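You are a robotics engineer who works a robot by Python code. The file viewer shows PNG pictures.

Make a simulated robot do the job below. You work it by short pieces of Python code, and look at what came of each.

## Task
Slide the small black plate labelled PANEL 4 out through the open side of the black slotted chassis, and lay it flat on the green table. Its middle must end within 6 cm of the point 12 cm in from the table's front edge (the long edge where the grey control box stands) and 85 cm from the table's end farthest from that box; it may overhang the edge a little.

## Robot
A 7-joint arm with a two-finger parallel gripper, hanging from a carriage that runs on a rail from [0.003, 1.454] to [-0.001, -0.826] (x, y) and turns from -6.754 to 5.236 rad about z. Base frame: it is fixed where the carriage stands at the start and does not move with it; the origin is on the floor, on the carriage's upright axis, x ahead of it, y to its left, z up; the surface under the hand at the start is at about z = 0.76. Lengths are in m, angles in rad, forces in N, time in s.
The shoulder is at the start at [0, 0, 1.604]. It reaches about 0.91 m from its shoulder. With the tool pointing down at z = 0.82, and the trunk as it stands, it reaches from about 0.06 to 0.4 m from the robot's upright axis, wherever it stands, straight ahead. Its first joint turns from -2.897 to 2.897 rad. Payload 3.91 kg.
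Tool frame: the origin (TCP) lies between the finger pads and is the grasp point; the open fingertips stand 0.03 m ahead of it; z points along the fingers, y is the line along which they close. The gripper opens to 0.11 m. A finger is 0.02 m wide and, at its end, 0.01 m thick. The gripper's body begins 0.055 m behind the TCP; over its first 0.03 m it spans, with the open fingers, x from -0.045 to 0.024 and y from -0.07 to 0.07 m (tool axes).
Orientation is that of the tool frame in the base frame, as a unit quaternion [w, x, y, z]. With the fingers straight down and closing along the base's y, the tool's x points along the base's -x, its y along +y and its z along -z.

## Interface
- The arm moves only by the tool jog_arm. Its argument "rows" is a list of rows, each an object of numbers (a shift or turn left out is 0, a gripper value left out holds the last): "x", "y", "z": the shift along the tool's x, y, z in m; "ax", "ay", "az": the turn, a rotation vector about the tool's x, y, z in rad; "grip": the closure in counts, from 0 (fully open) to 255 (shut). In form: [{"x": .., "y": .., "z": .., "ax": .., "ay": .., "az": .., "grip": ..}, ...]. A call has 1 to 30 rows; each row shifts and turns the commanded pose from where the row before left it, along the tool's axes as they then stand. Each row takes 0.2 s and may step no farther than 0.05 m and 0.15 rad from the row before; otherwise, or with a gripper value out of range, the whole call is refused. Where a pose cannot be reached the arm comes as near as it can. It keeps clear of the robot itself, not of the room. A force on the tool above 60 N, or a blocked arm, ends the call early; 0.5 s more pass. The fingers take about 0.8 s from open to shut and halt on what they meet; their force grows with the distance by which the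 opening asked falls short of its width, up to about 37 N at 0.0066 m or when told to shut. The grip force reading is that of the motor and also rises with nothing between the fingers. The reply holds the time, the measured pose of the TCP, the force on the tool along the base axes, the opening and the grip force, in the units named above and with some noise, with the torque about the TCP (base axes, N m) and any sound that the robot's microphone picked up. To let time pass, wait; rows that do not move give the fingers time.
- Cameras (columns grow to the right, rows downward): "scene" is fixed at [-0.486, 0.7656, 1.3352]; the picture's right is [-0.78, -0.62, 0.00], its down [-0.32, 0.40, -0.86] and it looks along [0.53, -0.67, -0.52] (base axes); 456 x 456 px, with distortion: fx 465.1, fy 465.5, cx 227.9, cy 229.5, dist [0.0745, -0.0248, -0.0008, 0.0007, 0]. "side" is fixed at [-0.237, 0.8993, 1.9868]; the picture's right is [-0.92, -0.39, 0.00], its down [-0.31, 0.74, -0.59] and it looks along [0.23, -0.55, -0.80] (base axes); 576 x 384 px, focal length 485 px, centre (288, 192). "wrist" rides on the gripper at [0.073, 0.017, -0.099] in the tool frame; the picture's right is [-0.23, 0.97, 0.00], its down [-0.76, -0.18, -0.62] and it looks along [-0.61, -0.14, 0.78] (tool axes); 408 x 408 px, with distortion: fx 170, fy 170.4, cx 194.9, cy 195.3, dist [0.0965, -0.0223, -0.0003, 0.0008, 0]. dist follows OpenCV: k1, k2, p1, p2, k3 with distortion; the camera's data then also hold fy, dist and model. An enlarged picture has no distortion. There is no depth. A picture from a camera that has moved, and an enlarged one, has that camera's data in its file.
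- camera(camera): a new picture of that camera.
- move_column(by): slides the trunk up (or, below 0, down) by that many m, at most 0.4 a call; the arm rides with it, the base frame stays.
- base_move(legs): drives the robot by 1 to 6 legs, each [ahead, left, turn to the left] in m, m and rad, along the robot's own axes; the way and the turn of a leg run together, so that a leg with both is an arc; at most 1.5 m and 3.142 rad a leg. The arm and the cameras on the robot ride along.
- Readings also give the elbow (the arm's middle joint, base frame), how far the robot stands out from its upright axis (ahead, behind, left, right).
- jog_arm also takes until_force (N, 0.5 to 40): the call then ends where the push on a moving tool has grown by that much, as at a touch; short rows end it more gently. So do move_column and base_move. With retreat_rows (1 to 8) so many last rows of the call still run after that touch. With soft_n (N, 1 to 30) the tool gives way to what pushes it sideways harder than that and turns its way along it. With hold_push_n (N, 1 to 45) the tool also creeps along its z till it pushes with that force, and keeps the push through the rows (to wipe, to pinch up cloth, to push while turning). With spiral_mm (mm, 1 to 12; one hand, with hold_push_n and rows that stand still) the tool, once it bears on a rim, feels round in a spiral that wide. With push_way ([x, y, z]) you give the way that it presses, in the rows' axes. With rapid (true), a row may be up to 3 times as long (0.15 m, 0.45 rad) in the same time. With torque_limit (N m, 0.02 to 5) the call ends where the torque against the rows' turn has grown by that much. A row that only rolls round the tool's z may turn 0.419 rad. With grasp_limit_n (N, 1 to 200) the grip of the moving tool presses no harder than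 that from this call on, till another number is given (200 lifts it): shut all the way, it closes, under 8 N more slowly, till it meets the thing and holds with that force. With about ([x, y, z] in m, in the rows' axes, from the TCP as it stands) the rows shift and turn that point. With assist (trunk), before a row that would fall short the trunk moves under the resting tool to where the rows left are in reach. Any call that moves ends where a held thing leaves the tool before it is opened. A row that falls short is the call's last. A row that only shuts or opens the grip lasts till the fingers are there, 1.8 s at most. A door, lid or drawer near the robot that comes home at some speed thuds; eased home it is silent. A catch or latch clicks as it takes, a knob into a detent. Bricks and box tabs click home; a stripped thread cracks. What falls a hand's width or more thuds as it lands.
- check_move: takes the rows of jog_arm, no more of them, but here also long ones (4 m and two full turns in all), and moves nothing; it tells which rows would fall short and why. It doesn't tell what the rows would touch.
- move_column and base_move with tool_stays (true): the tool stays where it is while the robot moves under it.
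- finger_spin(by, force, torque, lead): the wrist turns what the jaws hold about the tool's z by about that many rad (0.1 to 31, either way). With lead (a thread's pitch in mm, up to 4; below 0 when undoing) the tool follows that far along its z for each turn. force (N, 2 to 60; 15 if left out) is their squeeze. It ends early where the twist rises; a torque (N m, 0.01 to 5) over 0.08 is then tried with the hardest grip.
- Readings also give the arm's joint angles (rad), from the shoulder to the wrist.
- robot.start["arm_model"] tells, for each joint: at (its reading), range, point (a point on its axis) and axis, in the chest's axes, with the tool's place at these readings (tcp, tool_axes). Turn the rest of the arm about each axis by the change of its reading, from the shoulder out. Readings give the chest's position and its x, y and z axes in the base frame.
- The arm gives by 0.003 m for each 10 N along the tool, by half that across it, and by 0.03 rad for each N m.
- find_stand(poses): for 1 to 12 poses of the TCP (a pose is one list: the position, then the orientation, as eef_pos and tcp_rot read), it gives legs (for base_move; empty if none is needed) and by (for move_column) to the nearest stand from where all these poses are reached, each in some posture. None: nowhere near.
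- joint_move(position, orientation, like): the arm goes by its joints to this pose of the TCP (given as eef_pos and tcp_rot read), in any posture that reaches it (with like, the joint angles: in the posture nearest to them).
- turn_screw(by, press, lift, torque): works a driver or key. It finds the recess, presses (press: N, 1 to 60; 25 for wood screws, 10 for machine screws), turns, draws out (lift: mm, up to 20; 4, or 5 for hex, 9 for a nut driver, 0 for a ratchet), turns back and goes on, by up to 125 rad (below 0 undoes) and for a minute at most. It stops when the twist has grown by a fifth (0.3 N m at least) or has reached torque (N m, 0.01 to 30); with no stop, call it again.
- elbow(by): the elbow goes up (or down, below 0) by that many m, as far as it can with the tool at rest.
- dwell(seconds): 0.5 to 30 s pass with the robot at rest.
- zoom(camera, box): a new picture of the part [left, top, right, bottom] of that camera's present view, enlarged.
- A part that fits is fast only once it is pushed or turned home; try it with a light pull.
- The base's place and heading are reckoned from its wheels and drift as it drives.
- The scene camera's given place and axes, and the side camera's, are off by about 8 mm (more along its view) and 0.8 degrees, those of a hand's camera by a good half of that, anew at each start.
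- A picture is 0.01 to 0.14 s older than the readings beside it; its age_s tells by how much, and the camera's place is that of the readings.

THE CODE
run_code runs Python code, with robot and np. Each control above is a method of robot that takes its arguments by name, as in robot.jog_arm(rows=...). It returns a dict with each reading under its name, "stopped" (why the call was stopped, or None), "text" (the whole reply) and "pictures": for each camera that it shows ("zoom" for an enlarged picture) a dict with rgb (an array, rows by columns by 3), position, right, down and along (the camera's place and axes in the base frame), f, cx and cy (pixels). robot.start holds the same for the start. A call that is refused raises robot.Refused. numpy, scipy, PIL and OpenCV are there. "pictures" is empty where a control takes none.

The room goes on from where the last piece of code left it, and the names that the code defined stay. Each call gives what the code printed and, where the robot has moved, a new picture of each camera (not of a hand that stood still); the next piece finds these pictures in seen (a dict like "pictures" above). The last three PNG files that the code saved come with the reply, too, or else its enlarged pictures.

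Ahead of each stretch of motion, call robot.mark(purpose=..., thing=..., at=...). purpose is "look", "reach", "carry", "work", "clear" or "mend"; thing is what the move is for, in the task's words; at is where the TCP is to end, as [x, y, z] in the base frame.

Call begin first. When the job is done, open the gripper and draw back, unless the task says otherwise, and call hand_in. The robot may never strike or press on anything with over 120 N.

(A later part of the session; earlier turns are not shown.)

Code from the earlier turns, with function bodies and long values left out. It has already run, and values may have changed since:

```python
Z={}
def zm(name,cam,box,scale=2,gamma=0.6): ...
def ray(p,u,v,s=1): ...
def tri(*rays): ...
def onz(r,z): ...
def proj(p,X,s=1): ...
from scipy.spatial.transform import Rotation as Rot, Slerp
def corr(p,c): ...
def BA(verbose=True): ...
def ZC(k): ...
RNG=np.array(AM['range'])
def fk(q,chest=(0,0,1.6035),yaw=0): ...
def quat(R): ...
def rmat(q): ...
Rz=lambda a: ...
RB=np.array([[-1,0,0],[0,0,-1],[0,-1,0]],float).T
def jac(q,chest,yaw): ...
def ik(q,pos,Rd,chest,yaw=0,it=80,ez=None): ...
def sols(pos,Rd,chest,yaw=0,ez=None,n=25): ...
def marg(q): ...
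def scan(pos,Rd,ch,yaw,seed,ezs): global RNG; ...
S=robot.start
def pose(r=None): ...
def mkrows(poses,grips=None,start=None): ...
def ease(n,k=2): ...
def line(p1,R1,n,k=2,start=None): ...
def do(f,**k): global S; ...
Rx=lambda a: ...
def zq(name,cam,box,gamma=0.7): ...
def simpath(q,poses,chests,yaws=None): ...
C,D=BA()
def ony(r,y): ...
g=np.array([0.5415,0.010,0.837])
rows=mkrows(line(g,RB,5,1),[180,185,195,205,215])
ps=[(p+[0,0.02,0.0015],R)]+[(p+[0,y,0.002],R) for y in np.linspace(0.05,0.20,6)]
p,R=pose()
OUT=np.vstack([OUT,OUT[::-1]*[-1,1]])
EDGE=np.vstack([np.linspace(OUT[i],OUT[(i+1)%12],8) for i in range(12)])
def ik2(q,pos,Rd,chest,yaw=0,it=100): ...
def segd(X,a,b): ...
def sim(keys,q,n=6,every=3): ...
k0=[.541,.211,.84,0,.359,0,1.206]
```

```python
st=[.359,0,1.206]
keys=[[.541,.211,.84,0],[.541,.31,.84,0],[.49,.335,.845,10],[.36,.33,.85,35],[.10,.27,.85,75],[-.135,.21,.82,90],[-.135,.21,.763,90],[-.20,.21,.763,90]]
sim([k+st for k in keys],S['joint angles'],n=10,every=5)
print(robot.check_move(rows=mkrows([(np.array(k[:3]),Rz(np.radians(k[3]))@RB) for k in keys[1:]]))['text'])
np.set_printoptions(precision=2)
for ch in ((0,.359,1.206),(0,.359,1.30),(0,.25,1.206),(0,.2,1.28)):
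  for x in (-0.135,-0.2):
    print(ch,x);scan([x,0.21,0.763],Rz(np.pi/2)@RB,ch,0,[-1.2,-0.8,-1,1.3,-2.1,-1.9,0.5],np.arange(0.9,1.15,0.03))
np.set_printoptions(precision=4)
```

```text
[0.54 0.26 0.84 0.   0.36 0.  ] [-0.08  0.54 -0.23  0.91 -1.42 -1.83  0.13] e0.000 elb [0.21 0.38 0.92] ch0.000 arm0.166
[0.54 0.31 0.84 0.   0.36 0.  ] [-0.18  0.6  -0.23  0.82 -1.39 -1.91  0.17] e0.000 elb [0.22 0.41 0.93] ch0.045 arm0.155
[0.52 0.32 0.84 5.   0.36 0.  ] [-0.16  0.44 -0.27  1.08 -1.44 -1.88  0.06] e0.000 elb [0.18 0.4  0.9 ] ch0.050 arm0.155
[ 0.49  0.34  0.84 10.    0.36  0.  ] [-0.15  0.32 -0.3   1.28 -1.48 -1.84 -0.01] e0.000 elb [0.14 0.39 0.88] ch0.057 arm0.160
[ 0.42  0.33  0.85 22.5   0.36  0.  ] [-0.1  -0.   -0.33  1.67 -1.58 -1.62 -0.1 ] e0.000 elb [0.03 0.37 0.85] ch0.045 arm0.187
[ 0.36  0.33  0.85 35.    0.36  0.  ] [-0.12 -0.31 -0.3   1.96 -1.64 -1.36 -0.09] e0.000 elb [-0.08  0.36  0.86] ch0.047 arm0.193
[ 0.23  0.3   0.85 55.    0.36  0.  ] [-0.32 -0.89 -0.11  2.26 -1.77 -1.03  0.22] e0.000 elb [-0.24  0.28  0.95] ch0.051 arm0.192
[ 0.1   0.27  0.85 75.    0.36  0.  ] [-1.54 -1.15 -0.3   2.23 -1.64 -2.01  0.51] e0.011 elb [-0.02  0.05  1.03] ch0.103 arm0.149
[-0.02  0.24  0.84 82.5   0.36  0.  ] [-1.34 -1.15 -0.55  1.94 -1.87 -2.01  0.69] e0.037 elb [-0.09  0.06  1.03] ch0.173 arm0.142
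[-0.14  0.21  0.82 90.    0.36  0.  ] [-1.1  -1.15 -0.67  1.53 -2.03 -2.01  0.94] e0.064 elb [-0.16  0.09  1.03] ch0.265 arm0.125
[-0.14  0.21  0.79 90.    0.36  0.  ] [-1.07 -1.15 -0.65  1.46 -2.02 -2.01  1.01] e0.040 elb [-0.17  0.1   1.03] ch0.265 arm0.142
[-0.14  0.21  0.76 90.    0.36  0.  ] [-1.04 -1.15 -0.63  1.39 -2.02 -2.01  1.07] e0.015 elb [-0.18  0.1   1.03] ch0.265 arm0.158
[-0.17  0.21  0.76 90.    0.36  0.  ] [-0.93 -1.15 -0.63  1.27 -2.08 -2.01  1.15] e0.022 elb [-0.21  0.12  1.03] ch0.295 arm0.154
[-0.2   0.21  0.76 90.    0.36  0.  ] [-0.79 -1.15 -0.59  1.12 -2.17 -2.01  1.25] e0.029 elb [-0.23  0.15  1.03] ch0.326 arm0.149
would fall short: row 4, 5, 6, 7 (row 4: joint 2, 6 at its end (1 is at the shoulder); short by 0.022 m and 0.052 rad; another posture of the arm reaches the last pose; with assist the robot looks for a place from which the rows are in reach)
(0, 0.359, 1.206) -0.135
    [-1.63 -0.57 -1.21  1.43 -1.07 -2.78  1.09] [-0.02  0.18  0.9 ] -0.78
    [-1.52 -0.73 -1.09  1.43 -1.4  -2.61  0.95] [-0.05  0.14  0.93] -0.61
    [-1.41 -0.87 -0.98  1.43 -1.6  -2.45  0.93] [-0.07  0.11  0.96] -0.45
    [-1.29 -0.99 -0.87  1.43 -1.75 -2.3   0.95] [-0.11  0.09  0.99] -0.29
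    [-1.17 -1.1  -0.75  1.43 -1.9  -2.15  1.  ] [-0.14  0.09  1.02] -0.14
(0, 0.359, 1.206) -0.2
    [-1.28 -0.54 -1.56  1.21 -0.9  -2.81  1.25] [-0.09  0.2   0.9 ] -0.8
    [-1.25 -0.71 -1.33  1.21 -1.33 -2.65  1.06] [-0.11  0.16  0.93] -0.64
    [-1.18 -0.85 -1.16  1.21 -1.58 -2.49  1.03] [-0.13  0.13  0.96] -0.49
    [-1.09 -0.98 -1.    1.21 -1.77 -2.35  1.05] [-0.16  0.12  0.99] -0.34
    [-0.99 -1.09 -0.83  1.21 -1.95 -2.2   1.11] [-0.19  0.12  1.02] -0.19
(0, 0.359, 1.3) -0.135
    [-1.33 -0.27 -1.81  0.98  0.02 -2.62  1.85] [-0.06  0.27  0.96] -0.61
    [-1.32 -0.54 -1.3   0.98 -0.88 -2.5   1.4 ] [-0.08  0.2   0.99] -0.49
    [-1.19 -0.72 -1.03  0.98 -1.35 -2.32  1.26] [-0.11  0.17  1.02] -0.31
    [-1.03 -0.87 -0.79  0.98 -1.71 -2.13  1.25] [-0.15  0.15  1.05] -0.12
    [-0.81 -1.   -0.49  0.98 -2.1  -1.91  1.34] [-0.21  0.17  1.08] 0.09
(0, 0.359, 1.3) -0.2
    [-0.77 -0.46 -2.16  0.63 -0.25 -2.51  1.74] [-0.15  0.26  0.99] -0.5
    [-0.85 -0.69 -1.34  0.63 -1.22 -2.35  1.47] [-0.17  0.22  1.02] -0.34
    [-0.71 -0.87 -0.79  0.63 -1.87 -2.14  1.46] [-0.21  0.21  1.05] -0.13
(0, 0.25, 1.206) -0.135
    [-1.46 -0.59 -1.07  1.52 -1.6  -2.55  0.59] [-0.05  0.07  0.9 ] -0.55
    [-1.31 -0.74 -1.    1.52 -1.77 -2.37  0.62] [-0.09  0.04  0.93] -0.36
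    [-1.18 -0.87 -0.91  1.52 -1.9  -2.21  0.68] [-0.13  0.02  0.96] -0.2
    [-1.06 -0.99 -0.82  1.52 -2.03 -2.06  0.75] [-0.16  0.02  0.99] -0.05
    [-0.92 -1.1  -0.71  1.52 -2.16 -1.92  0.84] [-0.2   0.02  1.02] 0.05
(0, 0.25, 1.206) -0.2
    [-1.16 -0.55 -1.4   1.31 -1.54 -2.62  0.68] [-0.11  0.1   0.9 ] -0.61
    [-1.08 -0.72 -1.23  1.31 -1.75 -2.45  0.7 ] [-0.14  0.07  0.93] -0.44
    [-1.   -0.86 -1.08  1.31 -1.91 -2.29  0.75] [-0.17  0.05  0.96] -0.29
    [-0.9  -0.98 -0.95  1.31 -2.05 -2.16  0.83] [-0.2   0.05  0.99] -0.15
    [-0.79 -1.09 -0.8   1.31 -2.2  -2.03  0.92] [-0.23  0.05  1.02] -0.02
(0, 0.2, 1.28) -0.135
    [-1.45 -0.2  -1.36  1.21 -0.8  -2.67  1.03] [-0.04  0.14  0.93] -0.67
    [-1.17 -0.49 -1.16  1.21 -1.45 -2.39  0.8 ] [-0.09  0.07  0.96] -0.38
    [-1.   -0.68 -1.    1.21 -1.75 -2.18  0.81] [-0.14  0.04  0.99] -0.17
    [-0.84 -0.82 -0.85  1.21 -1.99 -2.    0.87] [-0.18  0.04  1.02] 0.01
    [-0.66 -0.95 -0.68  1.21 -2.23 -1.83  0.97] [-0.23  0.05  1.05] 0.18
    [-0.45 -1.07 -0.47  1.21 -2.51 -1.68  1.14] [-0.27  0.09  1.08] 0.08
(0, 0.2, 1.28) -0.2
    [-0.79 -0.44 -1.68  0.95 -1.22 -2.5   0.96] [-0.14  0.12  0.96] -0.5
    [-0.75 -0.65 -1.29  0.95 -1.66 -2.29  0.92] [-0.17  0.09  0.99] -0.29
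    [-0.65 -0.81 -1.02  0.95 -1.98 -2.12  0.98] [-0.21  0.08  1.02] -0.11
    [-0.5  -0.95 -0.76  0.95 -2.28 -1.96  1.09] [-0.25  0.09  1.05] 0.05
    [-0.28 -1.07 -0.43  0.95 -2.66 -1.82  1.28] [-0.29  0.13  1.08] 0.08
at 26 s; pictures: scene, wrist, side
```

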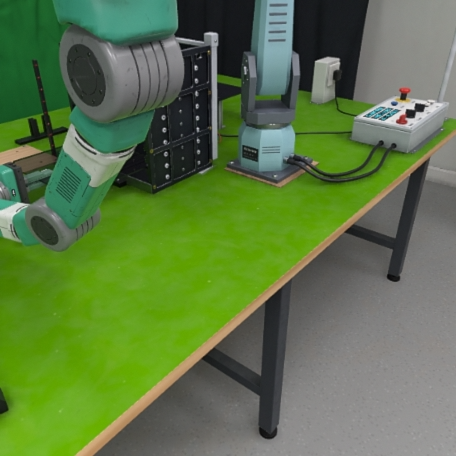

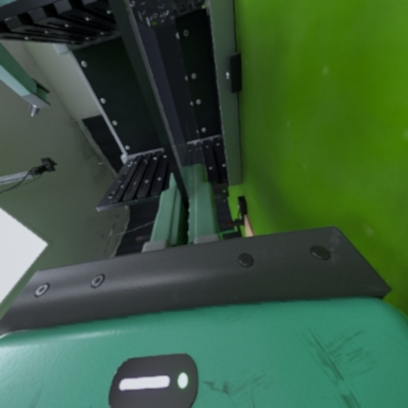

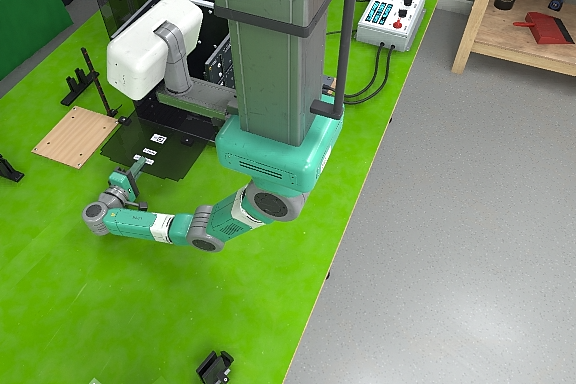

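```python
for I,yc in (([.31,.315,.855,78],-.03),([.28,.31,.85,66],-.03),([.31,.315,.855,78],-.09)):
    print()
    k1=[[.541,.211,.84,0],[.541,.30,.84,0],[.51,.33,.845,10],[.42,.33,.85,42],I]
    k2=[I,[.05,.25,.83,90],[-.135,.21,.79,90],[-.135,.21,.763,90],[-.20,.21,.763,90]]
    sim([k+st for k in k1]+[k+[yc,0,1.206] for k in k2],S['joint angles'],n=10,every=5)
    print(robot.check_move(rows=mkrows([(np.array(k[:3]),Rz(np.radians(k[3]))@RB) for k in k1[1:]]))['text'])
zq('w9','wrist',[0,0,200,200],0.6)
```

```text
[0.54 0.26 0.84 0.   0.36 0.  ] [-0.07  0.54 -0.22  0.92 -1.42 -1.82  0.13] e0.000 elb [0.21 0.38 0.92] ch0.000 arm0.167
[0.54 0.3  0.84 0.   0.36 0.  ] [-0.16  0.58 -0.23  0.85 -1.39 -1.89  0.16] e0.000 elb [0.22 0.4  0.93] ch0.035 arm0.157
[0.53 0.32 0.84 5.   0.36 0.  ] [-0.15  0.47 -0.26  1.04 -1.43 -1.86  0.08] e0.000 elb [0.19 0.4  0.91] ch0.042 arm0.159
[ 0.51  0.33  0.84 10.    0.36  0.  ] [-0.15  0.37 -0.3   1.2  -1.46 -1.82  0.02] e0.000 elb [0.16 0.39 0.89] ch0.052 arm0.164
[ 0.46  0.33  0.85 26.    0.36  0.  ] [-0.07  0.07 -0.34  1.6  -1.55 -1.53 -0.09] e0.000 elb [0.06 0.38 0.85] ch0.042 arm0.192
[ 0.42  0.33  0.85 42.    0.36  0.  ] [-0.06 -0.22 -0.29  1.89 -1.59 -1.17 -0.11] e0.000 elb [-0.04  0.37  0.85] ch0.055 arm0.193
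[ 0.36  0.32  0.85 60.    0.36  0.  ] [-0.12 -0.53 -0.12  2.13 -1.61 -0.75 -0.04] e0.000 elb [-0.15  0.35  0.88] ch0.078 arm0.193
[ 0.31  0.32  0.86 78.    0.36  0.  ] [-0.3  -0.81  0.1   2.26 -1.75 -0.45  0.28] e0.000 elb [-0.22  0.29  0.93] ch0.124 arm0.193
[ 0.31  0.32  0.86 78.    0.16  0.  ] [-0.2  -0.57 -0.49  2.09 -1.82 -0.83 -0.01] e0.000 elb [-0.17  0.15  0.89] ch0.124 arm0.193
[ 0.31  0.32  0.86 78.   -0.03  0.  ] [-0.14  0.16 -1.3   1.63 -1.43 -1.65 -0.1 ] e0.000 elb [0.06 0.01 0.86] ch0.124 arm0.185
[ 0.18  0.28  0.84 84.   -0.03  0.  ] [-0.23 -0.4  -1.05  1.8  -1.91 -1.34 -0.02] e0.000 elb [-0.13 -0.03  0.87] ch0.114 arm0.193
[ 0.05  0.25  0.83 90.   -0.03  0.  ] [-0.47 -0.61 -0.99  1.8  -2.09 -1.44  0.12] e0.000 elb [-0.18 -0.09  0.9 ] ch0.138 arm0.193
[-0.04  0.23  0.81 90.   -0.03  0.  ] [-0.47 -0.68 -1.11  1.63 -2.18 -1.64  0.23] e0.000 elb [-0.2  -0.1   0.92] ch0.192 arm0.181
[-0.14  0.21  0.79 90.   -0.03  0.  ] [-0.38 -0.75 -1.25  1.38 -2.23 -1.83  0.37] e0.000 elb [-0.23 -0.08  0.94] ch0.265 arm0.160
[-0.14  0.21  0.78 90.   -0.03  0.  ] [-0.36 -0.73 -1.25  1.33 -2.22 -1.84  0.41] e0.000 elb [-0.23 -0.08  0.93] ch0.265 arm0.161
[-0.14  0.21  0.76 90.   -0.03  0.  ] [-0.33 -0.72 -1.26  1.27 -2.2  -1.85  0.45] e0.000 elb [-0.23 -0.07  0.93] ch0.265 arm0.161
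[-0.17  0.21  0.76 90.   -0.03  0.  ] [-0.26 -0.75 -1.32  1.16 -2.23 -1.91  0.49] e0.000 elb [-0.24 -0.06  0.94] ch0.295 arm0.155
[-0.2   0.21  0.76 90.   -0.03  0.  ] [-0.18 -0.79 -1.37  1.03 -2.25 -1.97  0.55] e0.000 elb [-0.25 -0.04  0.95] ch0.326 arm0.149
every row is in reach

[0.54 0.26 0.84 0.   0.36 0.  ] [-0.07  0.54 -0.22  0.92 -1.42 -1.82  0.13] e0.000 elb [0.21 0.38 0.92] ch0.000 arm0.167
[0.54 0.3  0.84 0.   0.36 0.  ] [-0.16  0.58 -0.23  0.85 -1.39 -1.89  0.16] e0.000 elb [0.22 0.4  0.93] ch0.035 arm0.157
[0.53 0.32 0.84 5.   0.36 0.  ] [-0.15  0.47 -0.26  1.04 -1.43 -1.86  0.08] e0.000 elb [0.19 0.4  0.91] ch0.042 arm0.159
[ 0.51  0.33  0.84 10.    0.36  0.  ] [-0.15  0.37 -0.3   1.2  -1.46 -1.82  0.02] e0.000 elb [0.16 0.39 0.89] ch0.052 arm0.164
[ 0.46  0.33  0.85 26.    0.36  0.  ] [-0.07  0.07 -0.34  1.6  -1.55 -1.53 -0.09] e0.000 elb [0.06 0.38 0.85] ch0.042 arm0.192
[ 0.42  0.33  0.85 42.    0.36  0.  ] [-0.06 -0.22 -0.29  1.89 -1.59 -1.17 -0.11] e0.000 elb [-0.04  0.37  0.85] ch0.055 arm0.193
[ 0.35  0.32  0.85 54.    0.36  0.  ] [-0.11 -0.53 -0.17  2.12 -1.64 -0.89 -0.02] e0.000 elb [-0.15  0.35  0.88] ch0.063 arm0.193
[ 0.28  0.31  0.85 66.    0.36  0.  ] [-0.26 -0.83 -0.03  2.25 -1.77 -0.71  0.23] e0.000 elb [-0.23  0.3   0.94] ch0.081 arm0.193
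[ 0.28  0.31  0.85 66.    0.16  0.  ] [-0.14 -0.56 -0.63  2.03 -1.89 -1.11  0.01] e0.000 elb [-0.16  0.16  0.89] ch0.081 arm0.193
[ 0.28  0.31  0.85 66.   -0.03  0.  ] [ 0.78 -0.34 -1.84  1.51 -1.9  -1.48 -0.03] e0.000 elb [-0.07  0.09  0.87] ch0.081 arm0.192
[ 0.16  0.28  0.84 78.   -0.03  0.  ] [ 0.45  0.15 -2.23  1.74 -1.49 -2.01 -0.08] e0.000 elb [ 0.04 -0.02  0.85] ch0.090 arm0.126
[ 0.05  0.25  0.83 90.   -0.03  0.  ] [ 0.56  0.11 -2.57  1.71 -1.53 -2.01 -0.06] e0.055 elb [ 0.02 -0.02  0.85] ch0.138 arm0.081
[-0.04  0.23  0.81 90.   -0.03  0.  ] [ 0.54 -0.09 -2.57  1.44 -1.59 -2.01  0.07] e0.115 elb [-0.04  0.02  0.85] ch0.192 arm0.044
[-0.14  0.21  0.79 90.   -0.03  0.  ] [ 0.59 -0.36 -2.57  0.87 -1.57 -2.01  0.44] e0.168 elb [-0.12  0.07  0.88] ch0.265 arm0.042
[-0.14  0.21  0.78 90.   -0.03  0.  ] [-0.43 -0.55 -1.45  1.33 -2.01 -2.01  0.3 ] e0.000 elb [-0.18 -0.07  0.9 ] ch0.265 arm0.132
[-0.14  0.21  0.76 90.   -0.03  0.  ] [-0.4  -0.54 -1.45  1.27 -1.99 -2.01  0.35] e0.000 elb [-0.18 -0.07  0.9 ] ch0.265 arm0.136
[-0.17  0.21  0.76 90.   -0.03  0.  ] [-0.29 -0.64 -1.48  1.16 -2.07 -2.01  0.42] e0.000 elb [-0.21 -0.05  0.92] ch0.295 arm0.139
[-0.2   0.21  0.76 90.   -0.03  0.  ] [-0.19 -0.74 -1.45  1.03 -2.18 -2.01  0.52] e0.000 elb [-0.24 -0.04  0.94] ch0.326 arm0.143
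every row is in reach

[0.54 0.26 0.84 0.   0.36 0.  ] [-0.07  0.54 -0.22  0.92 -1.42 -1.82  0.13] e0.000 elb [0.21 0.38 0.92] ch0.000 arm0.167
[0.54 0.3  0.84 0.   0.36 0.  ] [-0.16  0.58 -0.23  0.85 -1.39 -1.89  0.16] e0.000 elb [0.22 0.4  0.93] ch0.035 arm0.157
[0.53 0.32 0.84 5.   0.36 0.  ] [-0.15  0.47 -0.26  1.04 -1.43 -1.86  0.08] e0.000 elb [0.19 0.4  0.91] ch0.042 arm0.159
[ 0.51  0.33  0.84 10.    0.36  0.  ] [-0.15  0.37 -0.3   1.2  -1.46 -1.82  0.02] e0.000 elb [0.16 0.39 0.89] ch0.052 arm0.164
[ 0.46  0.33  0.85 26.    0.36  0.  ] [-0.07  0.07 -0.34  1.6  -1.55 -1.53 -0.09] e0.000 elb [0.06 0.38 0.85] ch0.042 arm0.192
[ 0.42  0.33  0.85 42.    0.36  0.  ] [-0.06 -0.22 -0.29  1.89 -1.59 -1.17 -0.11] e0.000 elb [-0.04  0.37  0.85] ch0.055 arm0.193
[ 0.36  0.32  0.85 60.    0.36  0.  ] [-0.12 -0.53 -0.12  2.13 -1.61 -0.75 -0.04] e0.000 elb [-0.15  0.35  0.88] ch0.078 arm0.193
[ 0.31  0.32  0.86 78.    0.36  0.  ] [-0.3  -0.81  0.1   2.26 -1.75 -0.45  0.28] e0.000 elb [-0.22  0.29  0.93] ch0.124 arm0.193
[ 0.31  0.32  0.86 78.    0.13  0.  ] [-0.18 -0.52 -0.59  2.04 -1.83 -0.9  -0.04] e0.000 elb [-0.15  0.13  0.88] ch0.124 arm0.193
[ 0.31  0.32  0.86 78.   -0.09  0.  ] [-0.49  0.41 -1.18  1.42 -1.2  -1.85 -0.01] e0.000 elb [0.12 0.01 0.89] ch0.124 arm0.163
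[ 0.18  0.28  0.84 84.   -0.09  0.  ] [-0.36  0.13 -1.4   1.62 -1.46 -1.86 -0.08] e0.000 elb [ 0.04 -0.04  0.85] ch0.114 arm0.155
[ 0.05  0.25  0.83 90.   -0.09  0.  ] [-0.42 -0.24 -1.34  1.65 -1.81 -1.75 -0.02] e0.000 elb [-0.09 -0.09  0.86] ch0.138 arm0.169
[-0.04  0.23  0.81 90.   -0.09  0.  ] [-0.29 -0.35 -1.58  1.49 -1.89 -1.9   0.08] e0.000 elb [-0.13 -0.09  0.87] ch0.192 arm0.143
[-0.14  0.21  0.79 90.   -0.09  0.  ] [-0.14 -0.51 -1.72  1.23 -1.98 -2.    0.25] e0.000 elb [-0.18 -0.08  0.9 ] ch0.265 arm0.129
[-0.14  0.21  0.78 90.   -0.09  0.  ] [-0.11 -0.51 -1.73  1.17 -1.97 -2.    0.3 ] e0.000 elb [-0.18 -0.07  0.9 ] ch0.265 arm0.134
[-0.14  0.21  0.76 90.   -0.09  0.  ] [-0.08 -0.52 -1.73  1.11 -1.96 -2.    0.35] e0.000 elb [-0.18 -0.07  0.9 ] ch0.265 arm0.138
[-0.17  0.21  0.76 90.   -0.09  0.  ] [-0.   -0.62 -1.72  0.99 -2.05 -2.01  0.43] e0.000 elb [-0.21 -0.05  0.92] ch0.295 arm0.140
[-0.2   0.21  0.76 90.   -0.09  0.  ] [ 0.08 -0.75 -1.62  0.83 -2.2  -2.01  0.55] e0.000 elb [-0.24 -0.03  0.95] ch0.326 arm0.144
every row is in reach
at 26 s; pictures: scene, wrist, side, w9.png
```

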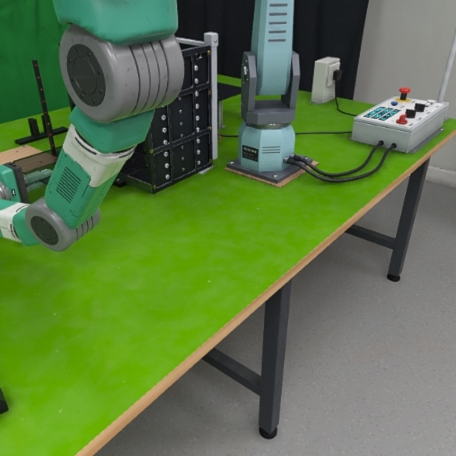

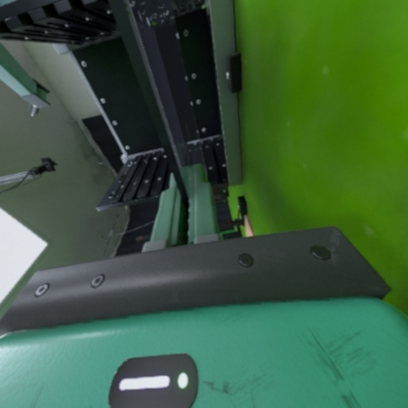

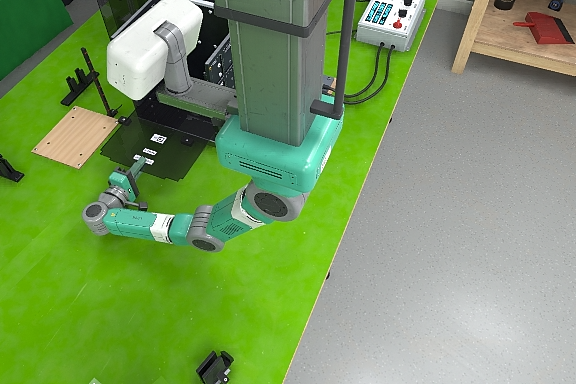

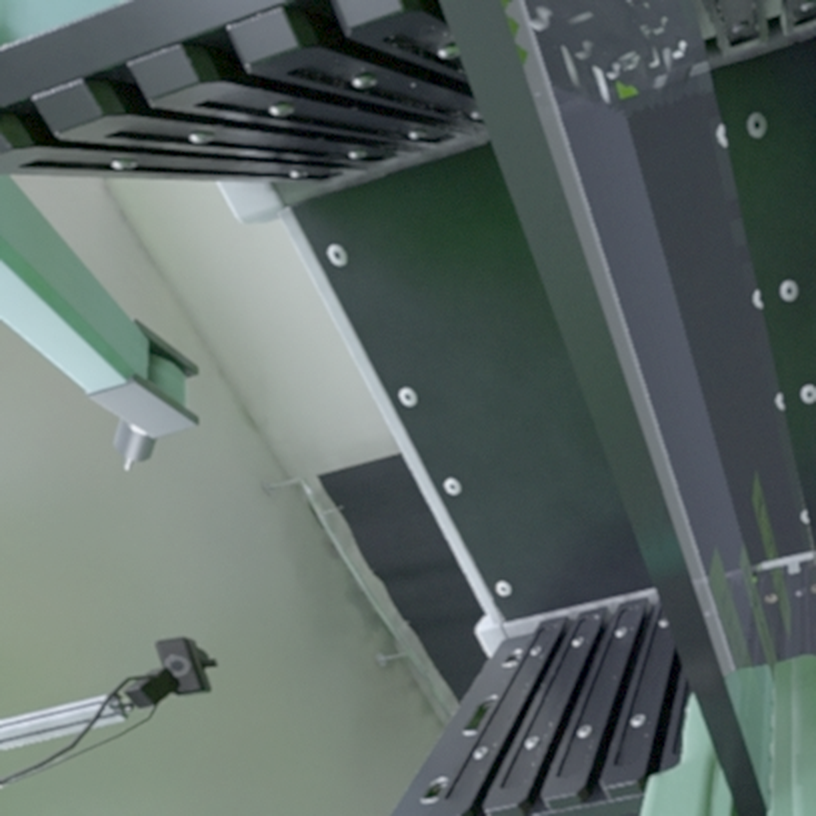

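```python
from scipy.interpolate import PchipInterpolator
def spline(keys,n,R_,k=2,pitch=0):
    keys=np.array(keys,float)
    d=np.r_[0,np.cumsum(np.linalg.norm(np.diff(keys*[1,1,1,0.003],axis=0),axis=1))]
    f=PchipInterpolator(d/d[-1],keys)
    return [(f(s)[:3],Rz(np.radians(f(s)[3]))@R_) for s in ease(n,k)]
p,R=pose()
do(robot.jog_arm,rows=mkrows(line([p[0],0.30,p[2]],R,6,1)))
if S['stopped'] is None and np.linalg.norm(S['force'][:2])<2 and S['width']>0.003:
    robot.mark(purpose='carry',thing='plate labelled PANEL 4',at=[-0.135,0.21,0.763])
    p,R=pose()
    rows=mkrows(spline([list(p)+[0],[.51,.325,.845,8],[.42,.33,.852,38],[.29,.31,.86,80]],20,R))
    c=robot.check_move(rows=rows);print(c['text'])
    if 'every row' in c['text']:
        do(robot.jog_arm,rows=rows)
zq('w10','wrist',[130,120,270,260],0.7)
zq('w11','wrist',[175,185,245,255],0.7)
```

```text
t: 27.8
eef_pos: [0.5427, 0.2994, 0.8385]
tcp_rot: [-0.003, 0.0, 0.709, -0.706]
force: [-0.4, 0.4, -4.3]
moment: [0.54, 0.0, -0.02]
width: 0.0044
gripper_force: 37.1
joint angles: [-0.154, 0.592, -0.225, 0.829, -1.388, -1.892, 0.166]
elbow: [0.2232, 0.4015, 0.9312]
joints allow a turn about the tool's z of: [2.793, -3.142]
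trunk travel left (down, up): [-0.126, 0.454]
robot x, y, heading: [0.0021, 0.3577, 0.004]
stands out: [0.588, 0.094, 0.189, 0.099]
chest position: [0.0003, 0.3595, 1.2059]
chest axes: [[1.0, 0.0014, -0.0002], [-0.0014, 1.0, 0.0001], [0.0002, -0.0001, 1.0]]
every row is in reach
t: 32.5
eef_pos: [0.287, 0.3096, 0.859]
tcp_rot: [-0.449, 0.458, -0.541, 0.544]
force: [-0.3, -0.8, -4.5]
moment: [0.07, 0.57, -0.02]
width: 0.0044
gripper_force: 37.4
joint angles: [-0.384, -0.902, 0.141, 2.295, -1.785, -0.485, 0.358]
elbow: [-0.2358, 0.2571, 0.9559]
joints allow a turn about the tool's z of: [2.618, -4.189]
trunk travel left (down, up): [-0.126, 0.454]
robot x, y, heading: [0.0021, 0.3577, 0.004]
stands out: [0.318, 0.313, 0.094, 0.167]
chest position: [0.0003, 0.3593, 1.2059]
chest axes: [[1.0, 0.0014, -0.0002], [-0.0014, 1.0, -0.0001], [0.0002, 0.0001, 1.0]]
at 33 s; pictures: scene, wrist, side, w10.png, w11.png
```

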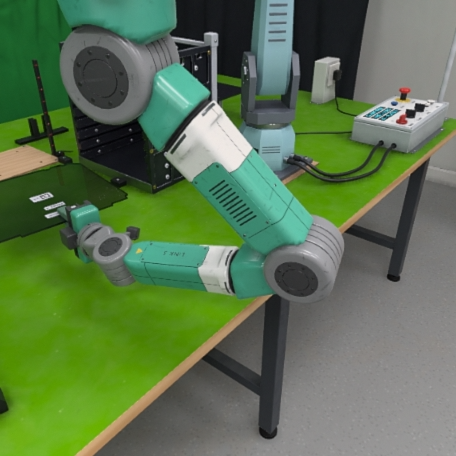

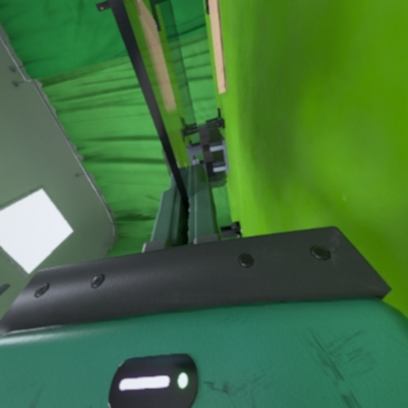

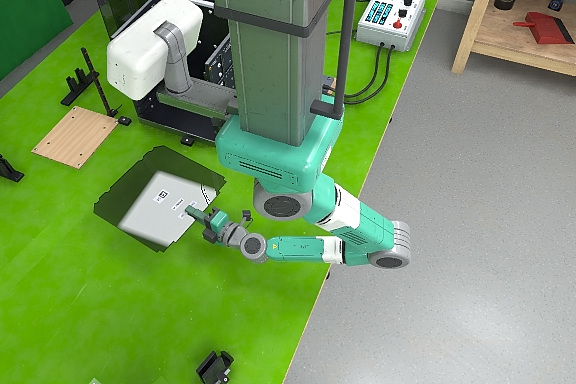

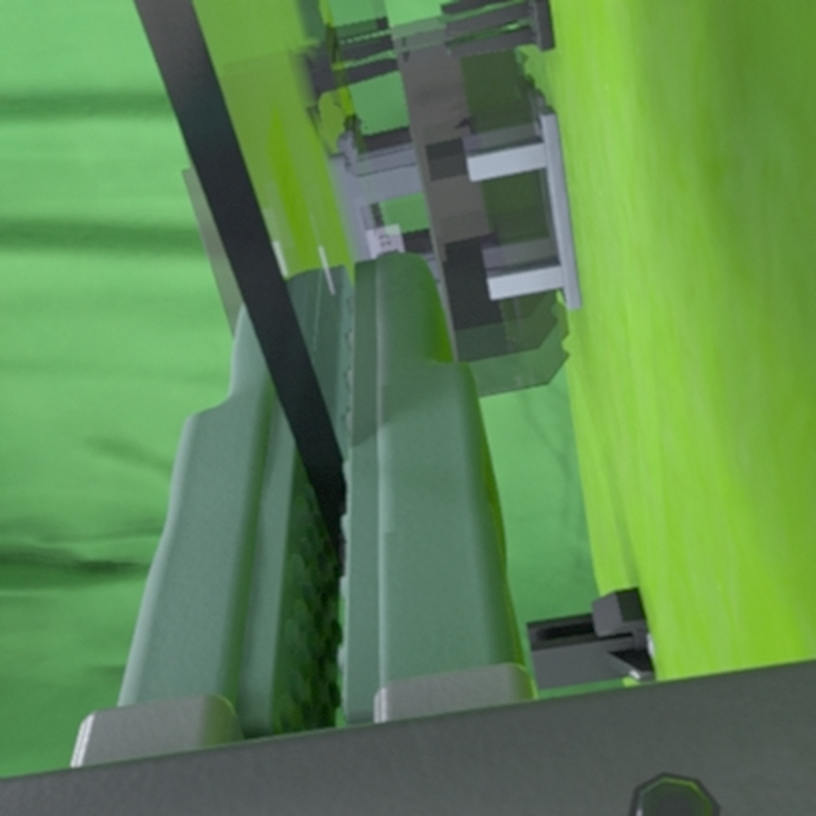

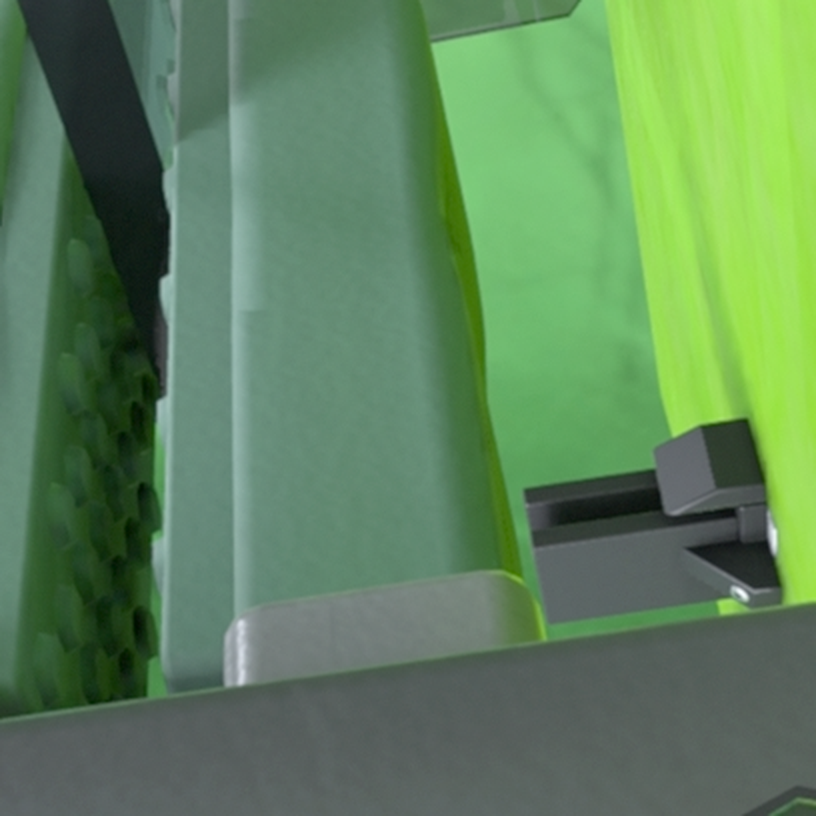

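```python
zq('w12','wrist',[205,195,251,241],1.0)
im=Z['w11']['rgb'].astype(float)
ch=im[:,:,0]-im[:,:,2]
pts=[]
for v in list(range(2,214))+list(range(302,307)):
    u0=int(303+v*0.14+max(0,v-195)*0.13)
    seg=ch[v,u0-9:u0+10] if v<300 else ch[v,u0-7:u0+8]
    st_=u0-9 if v<300 else u0-7
    lo,hi=seg[:4].mean(),seg[-4:].mean();f=(seg-lo)/(hi-lo)
    i=np.argmax(f>0.5);pts.append((st_+i-1+(0.5-f[i-1])/(f[i]-f[i-1]),v))
pts=np.array(pts)
l1=np.polyfit(pts[:180,1],pts[:180,0],1)
print((pts[:,0]-np.polyval(l1,pts[:,1]))[170:].round(1))
l2=np.polyfit(pts[198:,1],pts[198:,0],1)
v=(l2[1]-l1[1])/(l1[0]-l2[0]);u=np.polyval(l1,v);print(l1,l2,u,v)
print('back',[onz(ray(ZC('e'),*uv,2),0.76) for uv in [(0,196),(195,24)]],[onz(ray(ZC('d'),*uv,2),0.76) for uv in [(0,247),(135,213)]])
for cam in (Z['w11'],ZC('w11')):
    o,d=ray(cam,u,v);print(o,d,o+d*(1.24-o[0])/d[0],onz((o,d),0.76))
    print([onz(ray(cam,*pts[i]),0.76) for i in (0,100,-3)])
zq('q','side',[80,135,260,255],0.7)
print('overhead cam',tri(ray(ZC('w9'),183,665,2),ray(corr({**robot.start['pictures']['wrist'],**{k:Z['w5'][k] for k in ('position','right','down','along')}},C[2]),24,181)))
```

```text
[ 0.2  0.2  0.2  0.2  0.2  0.2  0.2  0.2  0.1  0.1  0.1  0.1  0.   0.  -0.  -0.  -0.  -0.1 -0.1 -0.1 -0.   0.  -0.   0.1  0.1  0.2  0.2  0.3  0.4
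  0.5  0.7  0.8  0.8  0.9  1.   1.1  1.3  1.4  1.5  1.6  1.8  1.8 13.3 13.3 13.4 13.3 13.2]
[  0.142  302.0746] [  0.2664 277.517 ] 330.0917946214881 197.32418532595182
back [array([1.2483, 0.0798, 0.76  ]), array([ 1.2366, -0.5043,  0.76  ])] [array([ 1.2451, -0.0501,  0.76  ]), array([ 1.2331, -0.3397,  0.76  ])]
[0.1775 0.2548 0.844 ] [ 0.7957  0.6033 -0.0533] [1.24   1.0603 0.7729] [1.4323 1.2061 0.76  ]
[array([1.4172, 0.8627, 0.76  ]), array([1.4261, 1.0293, 0.76  ]), array([1.1842, 1.1958, 0.76  ])]
[0.1838 0.2526 0.8393] [ 0.7931  0.606  -0.0619] [1.24   1.0596 0.7568] [1.1995 1.0287 0.76  ]
[array([1.1931, 0.7522, 0.76  ]), array([1.1973, 0.8866, 0.76  ]), array([1.0197, 1.04  , 0.76  ])]
overhead cam (array([ 0.6984, -0.4089,  1.5235]), np.float64(8.771032186470576e-05))
at 33 s; pictures: w12.png, q.png
```

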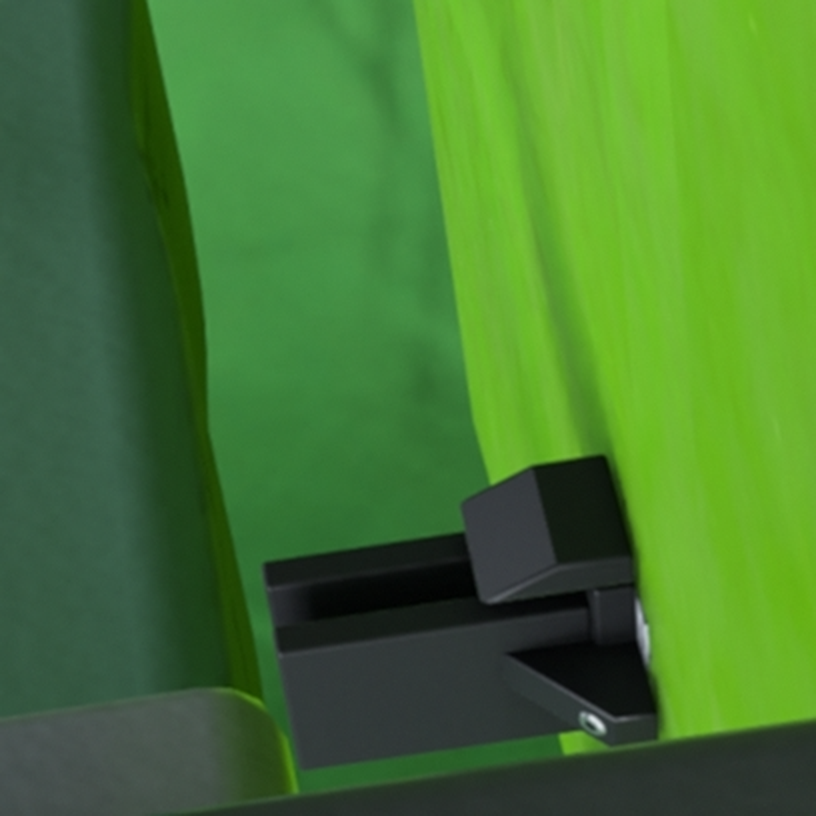

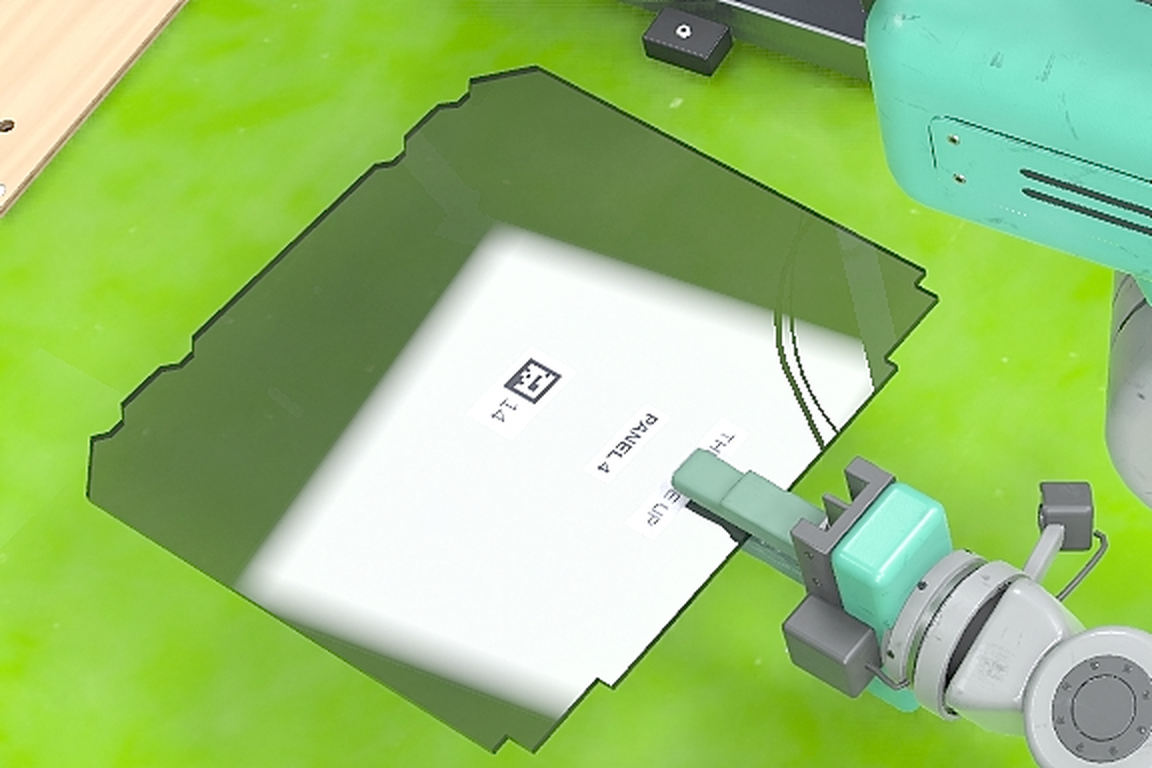

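```python
p,R=pose();print(R)
I=list(p)+[80]
for yc in (0.02,-0.01,-0.04):
    print()
    k2=[I,[.05,.25,.83,90],[-.135,.21,.79,90],[-.135,.21,.763,90],[-.20,.21,.763,90]]
    sim([I+st]+[k+[yc,0,1.206] for k in k2],S['joint angles'],n=12,every=6)
for uv in [(537,68),(470,81),(924,270),(937,297),(898,367),(612,685),(535,751),(496,752),(88,497),(91,438),(373,166),(193,336)]:
    X=onz(ray(ZC('q'),*uv,2),0.860);print(R.T@(X-p))
print([onz(ray(ZC('e'),*uv,2),0.76) for uv in [(712,405),(657,540),(565,767)]])
print([onz(ray(ZC('d'),*uv,2),0.76) for uv in [(540,574),(400,695),(150,910)]])
```

```text
[[-0.1773 -0.007   0.9841]
 [-0.9841 -0.0114 -0.1773]
 [ 0.0125 -0.9999 -0.0049]]

[ 0.29  0.31  0.86 80.    0.19  0.  ] [-0.27 -0.69 -0.38  2.18 -1.86 -0.76  0.06] e0.000 elb [-0.2   0.15  0.91] ch0.126 arm0.193
[ 0.29  0.31  0.86 80.    0.02  0.  ] [-0.06 -0.31 -1.    1.84 -1.79 -1.19 -0.11] e0.000 elb [-0.09  0.05  0.86] ch0.126 arm0.193
[ 0.17  0.28  0.84 85.    0.02  0.  ] [-0.33 -0.6  -0.83  1.94 -2.03 -1.18  0.06] e0.000 elb [-0.18 -0.01  0.9 ] ch0.115 arm0.193
[ 0.05  0.25  0.83 90.    0.02  0.  ] [-0.53 -0.79 -0.83  1.9  -2.19 -1.33  0.23] e0.000 elb [-0.22 -0.07  0.94] ch0.138 arm0.193
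[-0.04  0.23  0.81 90.    0.02  0.  ] [-0.54 -0.85 -0.93  1.73 -2.28 -1.54  0.35] e0.000 elb [-0.23 -0.08  0.95] ch0.192 arm0.191
[-0.13  0.21  0.79 90.    0.02  0.  ] [-0.48 -0.89 -1.04  1.47 -2.33 -1.76  0.48] e0.000 elb [-0.25 -0.07  0.97] ch0.265 arm0.172
[-0.14  0.21  0.78 90.    0.02  0.  ] [-0.46 -0.88 -1.04  1.42 -2.32 -1.77  0.51] e0.000 elb [-0.25 -0.07  0.96] ch0.265 arm0.173
[-0.14  0.21  0.76 90.    0.02  0.  ] [-0.44 -0.86 -1.04  1.37 -2.31 -1.77  0.54] e0.000 elb [-0.25 -0.06  0.96] ch0.265 arm0.173
[-0.17  0.21  0.76 90.    0.02  0.  ] [-0.38 -0.87 -1.09  1.26 -2.33 -1.84  0.58] e0.000 elb [-0.26 -0.05  0.96] ch0.295 arm0.166
[-0.2   0.21  0.76 90.    0.02  0.  ] [-0.31 -0.89 -1.15  1.14 -2.35 -1.92  0.63] e0.000 elb [-0.26 -0.03  0.97] ch0.326 arm0.159

[ 0.29  0.31  0.86 80.    0.17  0.  ] [-0.26 -0.67 -0.43  2.16 -1.86 -0.79  0.04] e0.000 elb [-0.19  0.14  0.91] ch0.126 arm0.193
[ 0.29  0.31  0.86 80.   -0.01  0.  ] [ 0.02 -0.18 -1.2   1.76 -1.71 -1.33 -0.13] e0.000 elb [-0.05  0.03  0.85] ch0.126 arm0.193
[ 0.17  0.28  0.84 85.   -0.01  0.  ] [-0.28 -0.51 -0.94  1.87 -1.99 -1.25  0.02] e0.000 elb [-0.16 -0.02  0.89] ch0.115 arm0.193
[ 0.05  0.25  0.83 90.   -0.01  0.  ] [-0.49 -0.69 -0.92  1.84 -2.15 -1.38  0.17] e0.000 elb [-0.2  -0.08  0.92] ch0.138 arm0.193
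[-0.04  0.23  0.81 90.   -0.01  0.  ] [-0.49 -0.76 -1.03  1.67 -2.23 -1.59  0.29] e0.000 elb [-0.22 -0.09  0.94] ch0.192 arm0.187
[-0.13  0.21  0.79 90.   -0.01  0.  ] [-0.42 -0.82 -1.15  1.42 -2.28 -1.79  0.42] e0.000 elb [-0.24 -0.08  0.95] ch0.265 arm0.166
[-0.14  0.21  0.78 90.   -0.01  0.  ] [-0.4  -0.8  -1.15  1.37 -2.27 -1.8   0.45] e0.000 elb [-0.24 -0.07  0.95] ch0.265 arm0.167
[-0.14  0.21  0.76 90.   -0.01  0.  ] [-0.38 -0.78 -1.15  1.31 -2.26 -1.81  0.49] e0.000 elb [-0.24 -0.07  0.94] ch0.265 arm0.167
[-0.17  0.21  0.76 90.   -0.01  0.  ] [-0.31 -0.81 -1.21  1.21 -2.28 -1.87  0.53] e0.000 elb [-0.25 -0.05  0.95] ch0.295 arm0.160
[-0.2   0.21  0.76 90.   -0.01  0.  ] [-0.24 -0.83 -1.27  1.08 -2.3  -1.94  0.58] e0.000 elb [-0.26 -0.03  0.96] ch0.326 arm0.153

[ 0.29  0.31  0.86 80.    0.16  0.  ] [-0.25 -0.64 -0.48  2.14 -1.86 -0.82  0.02] e0.000 elb [-0.18  0.13  0.9 ] ch0.126 arm0.193
[ 0.29  0.31  0.86 80.   -0.04  0.  ] [-0.04  0.15 -1.45  1.67 -1.43 -1.68 -0.12] e0.000 elb [ 0.06 -0.    0.86] ch0.126 arm0.182
[ 0.17  0.28  0.84 85.   -0.04  0.  ] [ 0.3   0.25 -2.18  1.79 -1.4  -2.   -0.08] e0.000 elb [ 0.07 -0.03  0.86] ch0.115 arm0.129
[ 0.05  0.25  0.83 90.   -0.04  0.  ] [ 0.56  0.1  -2.57  1.7  -1.54 -2.01 -0.06] e0.046 elb [ 0.01 -0.02  0.85] ch0.138 arm0.088
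[-0.04  0.23  0.81 90.   -0.04  0.  ] [ 0.55 -0.1  -2.57  1.43 -1.6  -2.01  0.06] e0.106 elb [-0.05  0.01  0.86] ch0.192 arm0.048
[-0.13  0.21  0.79 90.   -0.04  0.  ] [ 0.59 -0.35 -2.57  0.91 -1.58 -2.01  0.4 ] e0.160 elb [-0.12  0.06  0.88] ch0.265 arm0.044
[-0.14  0.21  0.78 90.   -0.04  0.  ] [-0.38 -0.54 -1.49  1.3  -2.   -2.01  0.3 ] e0.000 elb [-0.18 -0.07  0.9 ] ch0.265 arm0.132
[-0.14  0.21  0.76 90.   -0.04  0.  ] [-0.35 -0.54 -1.5   1.25 -1.99 -2.    0.35] e0.000 elb [-0.18 -0.07  0.9 ] ch0.265 arm0.136
[-0.17  0.21  0.76 90.   -0.04  0.  ] [-0.25 -0.63 -1.51  1.14 -2.07 -2.01  0.42] e0.000 elb [-0.21 -0.05  0.92] ch0.295 arm0.139
[-0.2   0.21  0.76 90.   -0.04  0.  ] [-0.14 -0.74 -1.48  1.   -2.18 -2.01  0.52] e0.000 elb [-0.24 -0.04  0.94] ch0.326 arm0.143
[ 0.1443 -0.0004  0.2458]
[ 0.1206 -0.0008  0.2676]
[0.1456 0.0008 0.0126]
[ 0.1363  0.0007 -0.0019]
[ 0.095   0.0002 -0.011 ]
[-0.101  -0.0022 -0.0102]
[-0.1422 -0.0028 -0.0039]
[-0.1512 -0.0029  0.0093]
[-0.1513 -0.0041  0.2451]
[-0.1281 -0.0039  0.2672]
[ 0.0557 -0.0016  0.2702]
[-0.0629 -0.0031  0.2697]
[array([-0.1012,  0.0328,  0.76  ]), array([-0.1002,  0.2829,  0.76  ]), array([-0.0994,  0.6143,  0.76  ])]
[array([-0.1004,  0.1335,  0.76  ]), array([-0.1006,  0.3438,  0.76  ]), array([-0.1002,  0.5946,  0.76  ])]
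at 33 s; pictures: none, as the robot has not moved
```

```python
do(robot.base_move,legs=[[0,-0.33,0]],tool_stays=True)
RP=Rz(np.pi/2)@RB
p,R=pose();yc=S['chest position'][1]
k2=[list(p)+[80],[.05,.25,.83,86],[-.135,.21,.79,90],[-.135,.21,.763,90],[-.20,.21,.763,90]]
sim([k+[yc,0,1.206] for k in k2],S['joint angles'],n=12,every=6)
print(robot.check_move(rows=mkrows([(np.array(k[:3]),Rz(np.radians(k[3]))@RB) for k in k2[1:]]))['text'])
```

```text
t: 39.8
eef_pos: [0.2865, 0.3068, 0.8591]
tcp_rot: [0.454, -0.456, 0.542, -0.541]
force: [0.2, -0.3, -3.9]
moment: [0.08, 0.57, 0.02]
width: 0.0044
gripper_force: 36.5
joint angles: [-0.068, -0.337, -0.962, 1.876, -1.796, -1.157, -0.119]
elbow: [-0.1007, 0.0484, 0.8625]
trunk travel left (down, up): [-0.126, 0.454]
robot x, y, heading: [0.0023, 0.0235, 0.009]
stands out: [0.32, 0.174, 0.365, 0.099]
chest position: [0.0007, 0.0261, 1.2042]
chest axes: [[1.0, 0.006, -0.0002], [-0.006, 1.0, 0.0], [0.0002, 0.0, 1.0]]
[ 0.17  0.28  0.84 83.    0.03  0.  ] [-0.32 -0.61 -0.83  1.94 -2.04 -1.2   0.07] e0.000 elb [-0.18 -0.    0.9 ] ch0.106 arm0.193
[ 0.05  0.25  0.83 86.    0.03  0.  ] [-0.49 -0.79 -0.85  1.89 -2.19 -1.38  0.23] e0.000 elb [-0.22 -0.06  0.94] ch0.133 arm0.193
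[-0.04  0.23  0.81 88.    0.03  0.  ] [-0.53 -0.86 -0.93  1.73 -2.28 -1.57  0.36] e0.000 elb [-0.24 -0.08  0.96] ch0.190 arm0.190
[-0.13  0.21  0.79 90.    0.03  0.  ] [-0.49 -0.9  -1.03  1.48 -2.33 -1.76  0.49] e0.000 elb [-0.25 -0.07  0.97] ch0.265 arm0.172
[-0.14  0.21  0.78 90.    0.03  0.  ] [-0.48 -0.88 -1.03  1.43 -2.32 -1.77  0.52] e0.000 elb [-0.25 -0.07  0.97] ch0.265 arm0.173
[-0.14  0.21  0.76 90.    0.03  0.  ] [-0.46 -0.86 -1.03  1.38 -2.3  -1.78  0.55] e0.000 elb [-0.25 -0.06  0.96] ch0.265 arm0.173
[-0.17  0.21  0.76 90.    0.03  0.  ] [-0.4  -0.88 -1.08  1.27 -2.32 -1.84  0.59] e0.000 elb [-0.25 -0.05  0.97] ch0.295 arm0.166
[-0.2   0.21  0.76 90.    0.03  0.  ] [-0.33 -0.89 -1.13  1.15 -2.34 -1.92  0.63] e0.000 elb [-0.26 -0.03  0.97] ch0.326 arm0.159
every row is in reach
at 40 s; pictures: scene, wrist, side
```

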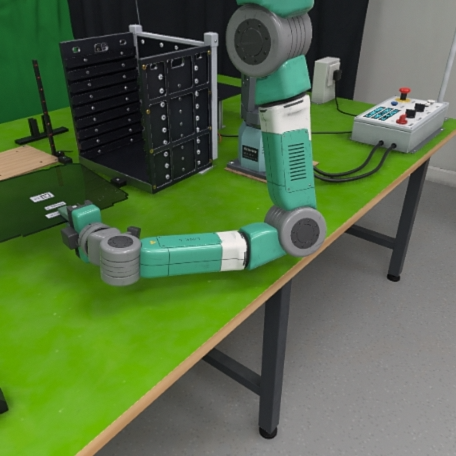

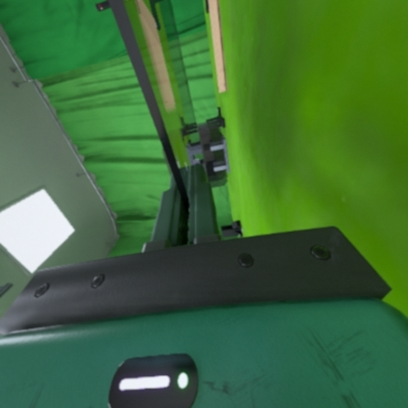

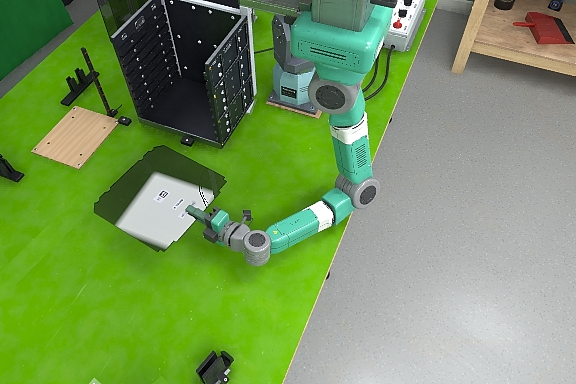

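```python
p,R=pose()
th0=np.degrees(np.arctan2(R[1,2],R[0,2]))+90
ps=spline([list(p)+[th0],[-.05,.226,.85,89],[-.11,.213,.828,90],[-.135,.209,.788,90]],20,RB)
rows=mkrows(ps)
c=robot.check_move(rows=rows);print(c['text'])
if 'every row' in c['text']:
    do(robot.jog_arm,rows=rows)
print(pose()[1])
zq('w13','wrist',[100,40,320,260],0.7)
u,v=proj(robot.start['pictures']['side'],pose()[0]+[0.02,0,0]);zq('r','side',[u-48,v-32,u+48,v+32],0.7)
u,v=proj(robot.start['pictures']['scene'],pose()[0]+[0.02,0,0]);zq('s','scene',[u-50,v-50,u+50,v+50],0.7)
```

```text
every row is in reach
t: 44.9
eef_pos: [-0.1338, 0.2106, 0.7891]
tcp_rot: [-0.498, 0.502, -0.499, 0.5]
force: [-0.1, 0.5, -4.2]
moment: [-0.01, 0.51, -0.01]
width: 0.0044
gripper_force: 37.0
joint angles: [-0.503, -0.885, -1.045, 1.484, -2.309, -1.772, 0.463]
elbow: [-0.2445, -0.0716, 0.9644]
joints allow a turn about the tool's z of: [2.618, -3.665]
trunk travel left (down, up): [-0.126, 0.454]
robot x, y, heading: [0.0023, 0.0235, 0.009]
stands out: [0.292, 0.382, 0.238, 0.173]
chest position: [0.0009, 0.0261, 1.2041]
chest axes: [[1.0, 0.006, -0.0001], [-0.006, 1.0, 0.0], [0.0001, 0.0, 1.0]]
[[ 0.001 -0.003  1.   ]
 [-1.    -0.005  0.001]
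 [ 0.005 -1.    -0.003]]
at 45 s; pictures: scene, wrist, side, w13.png, r.png, s.png
```

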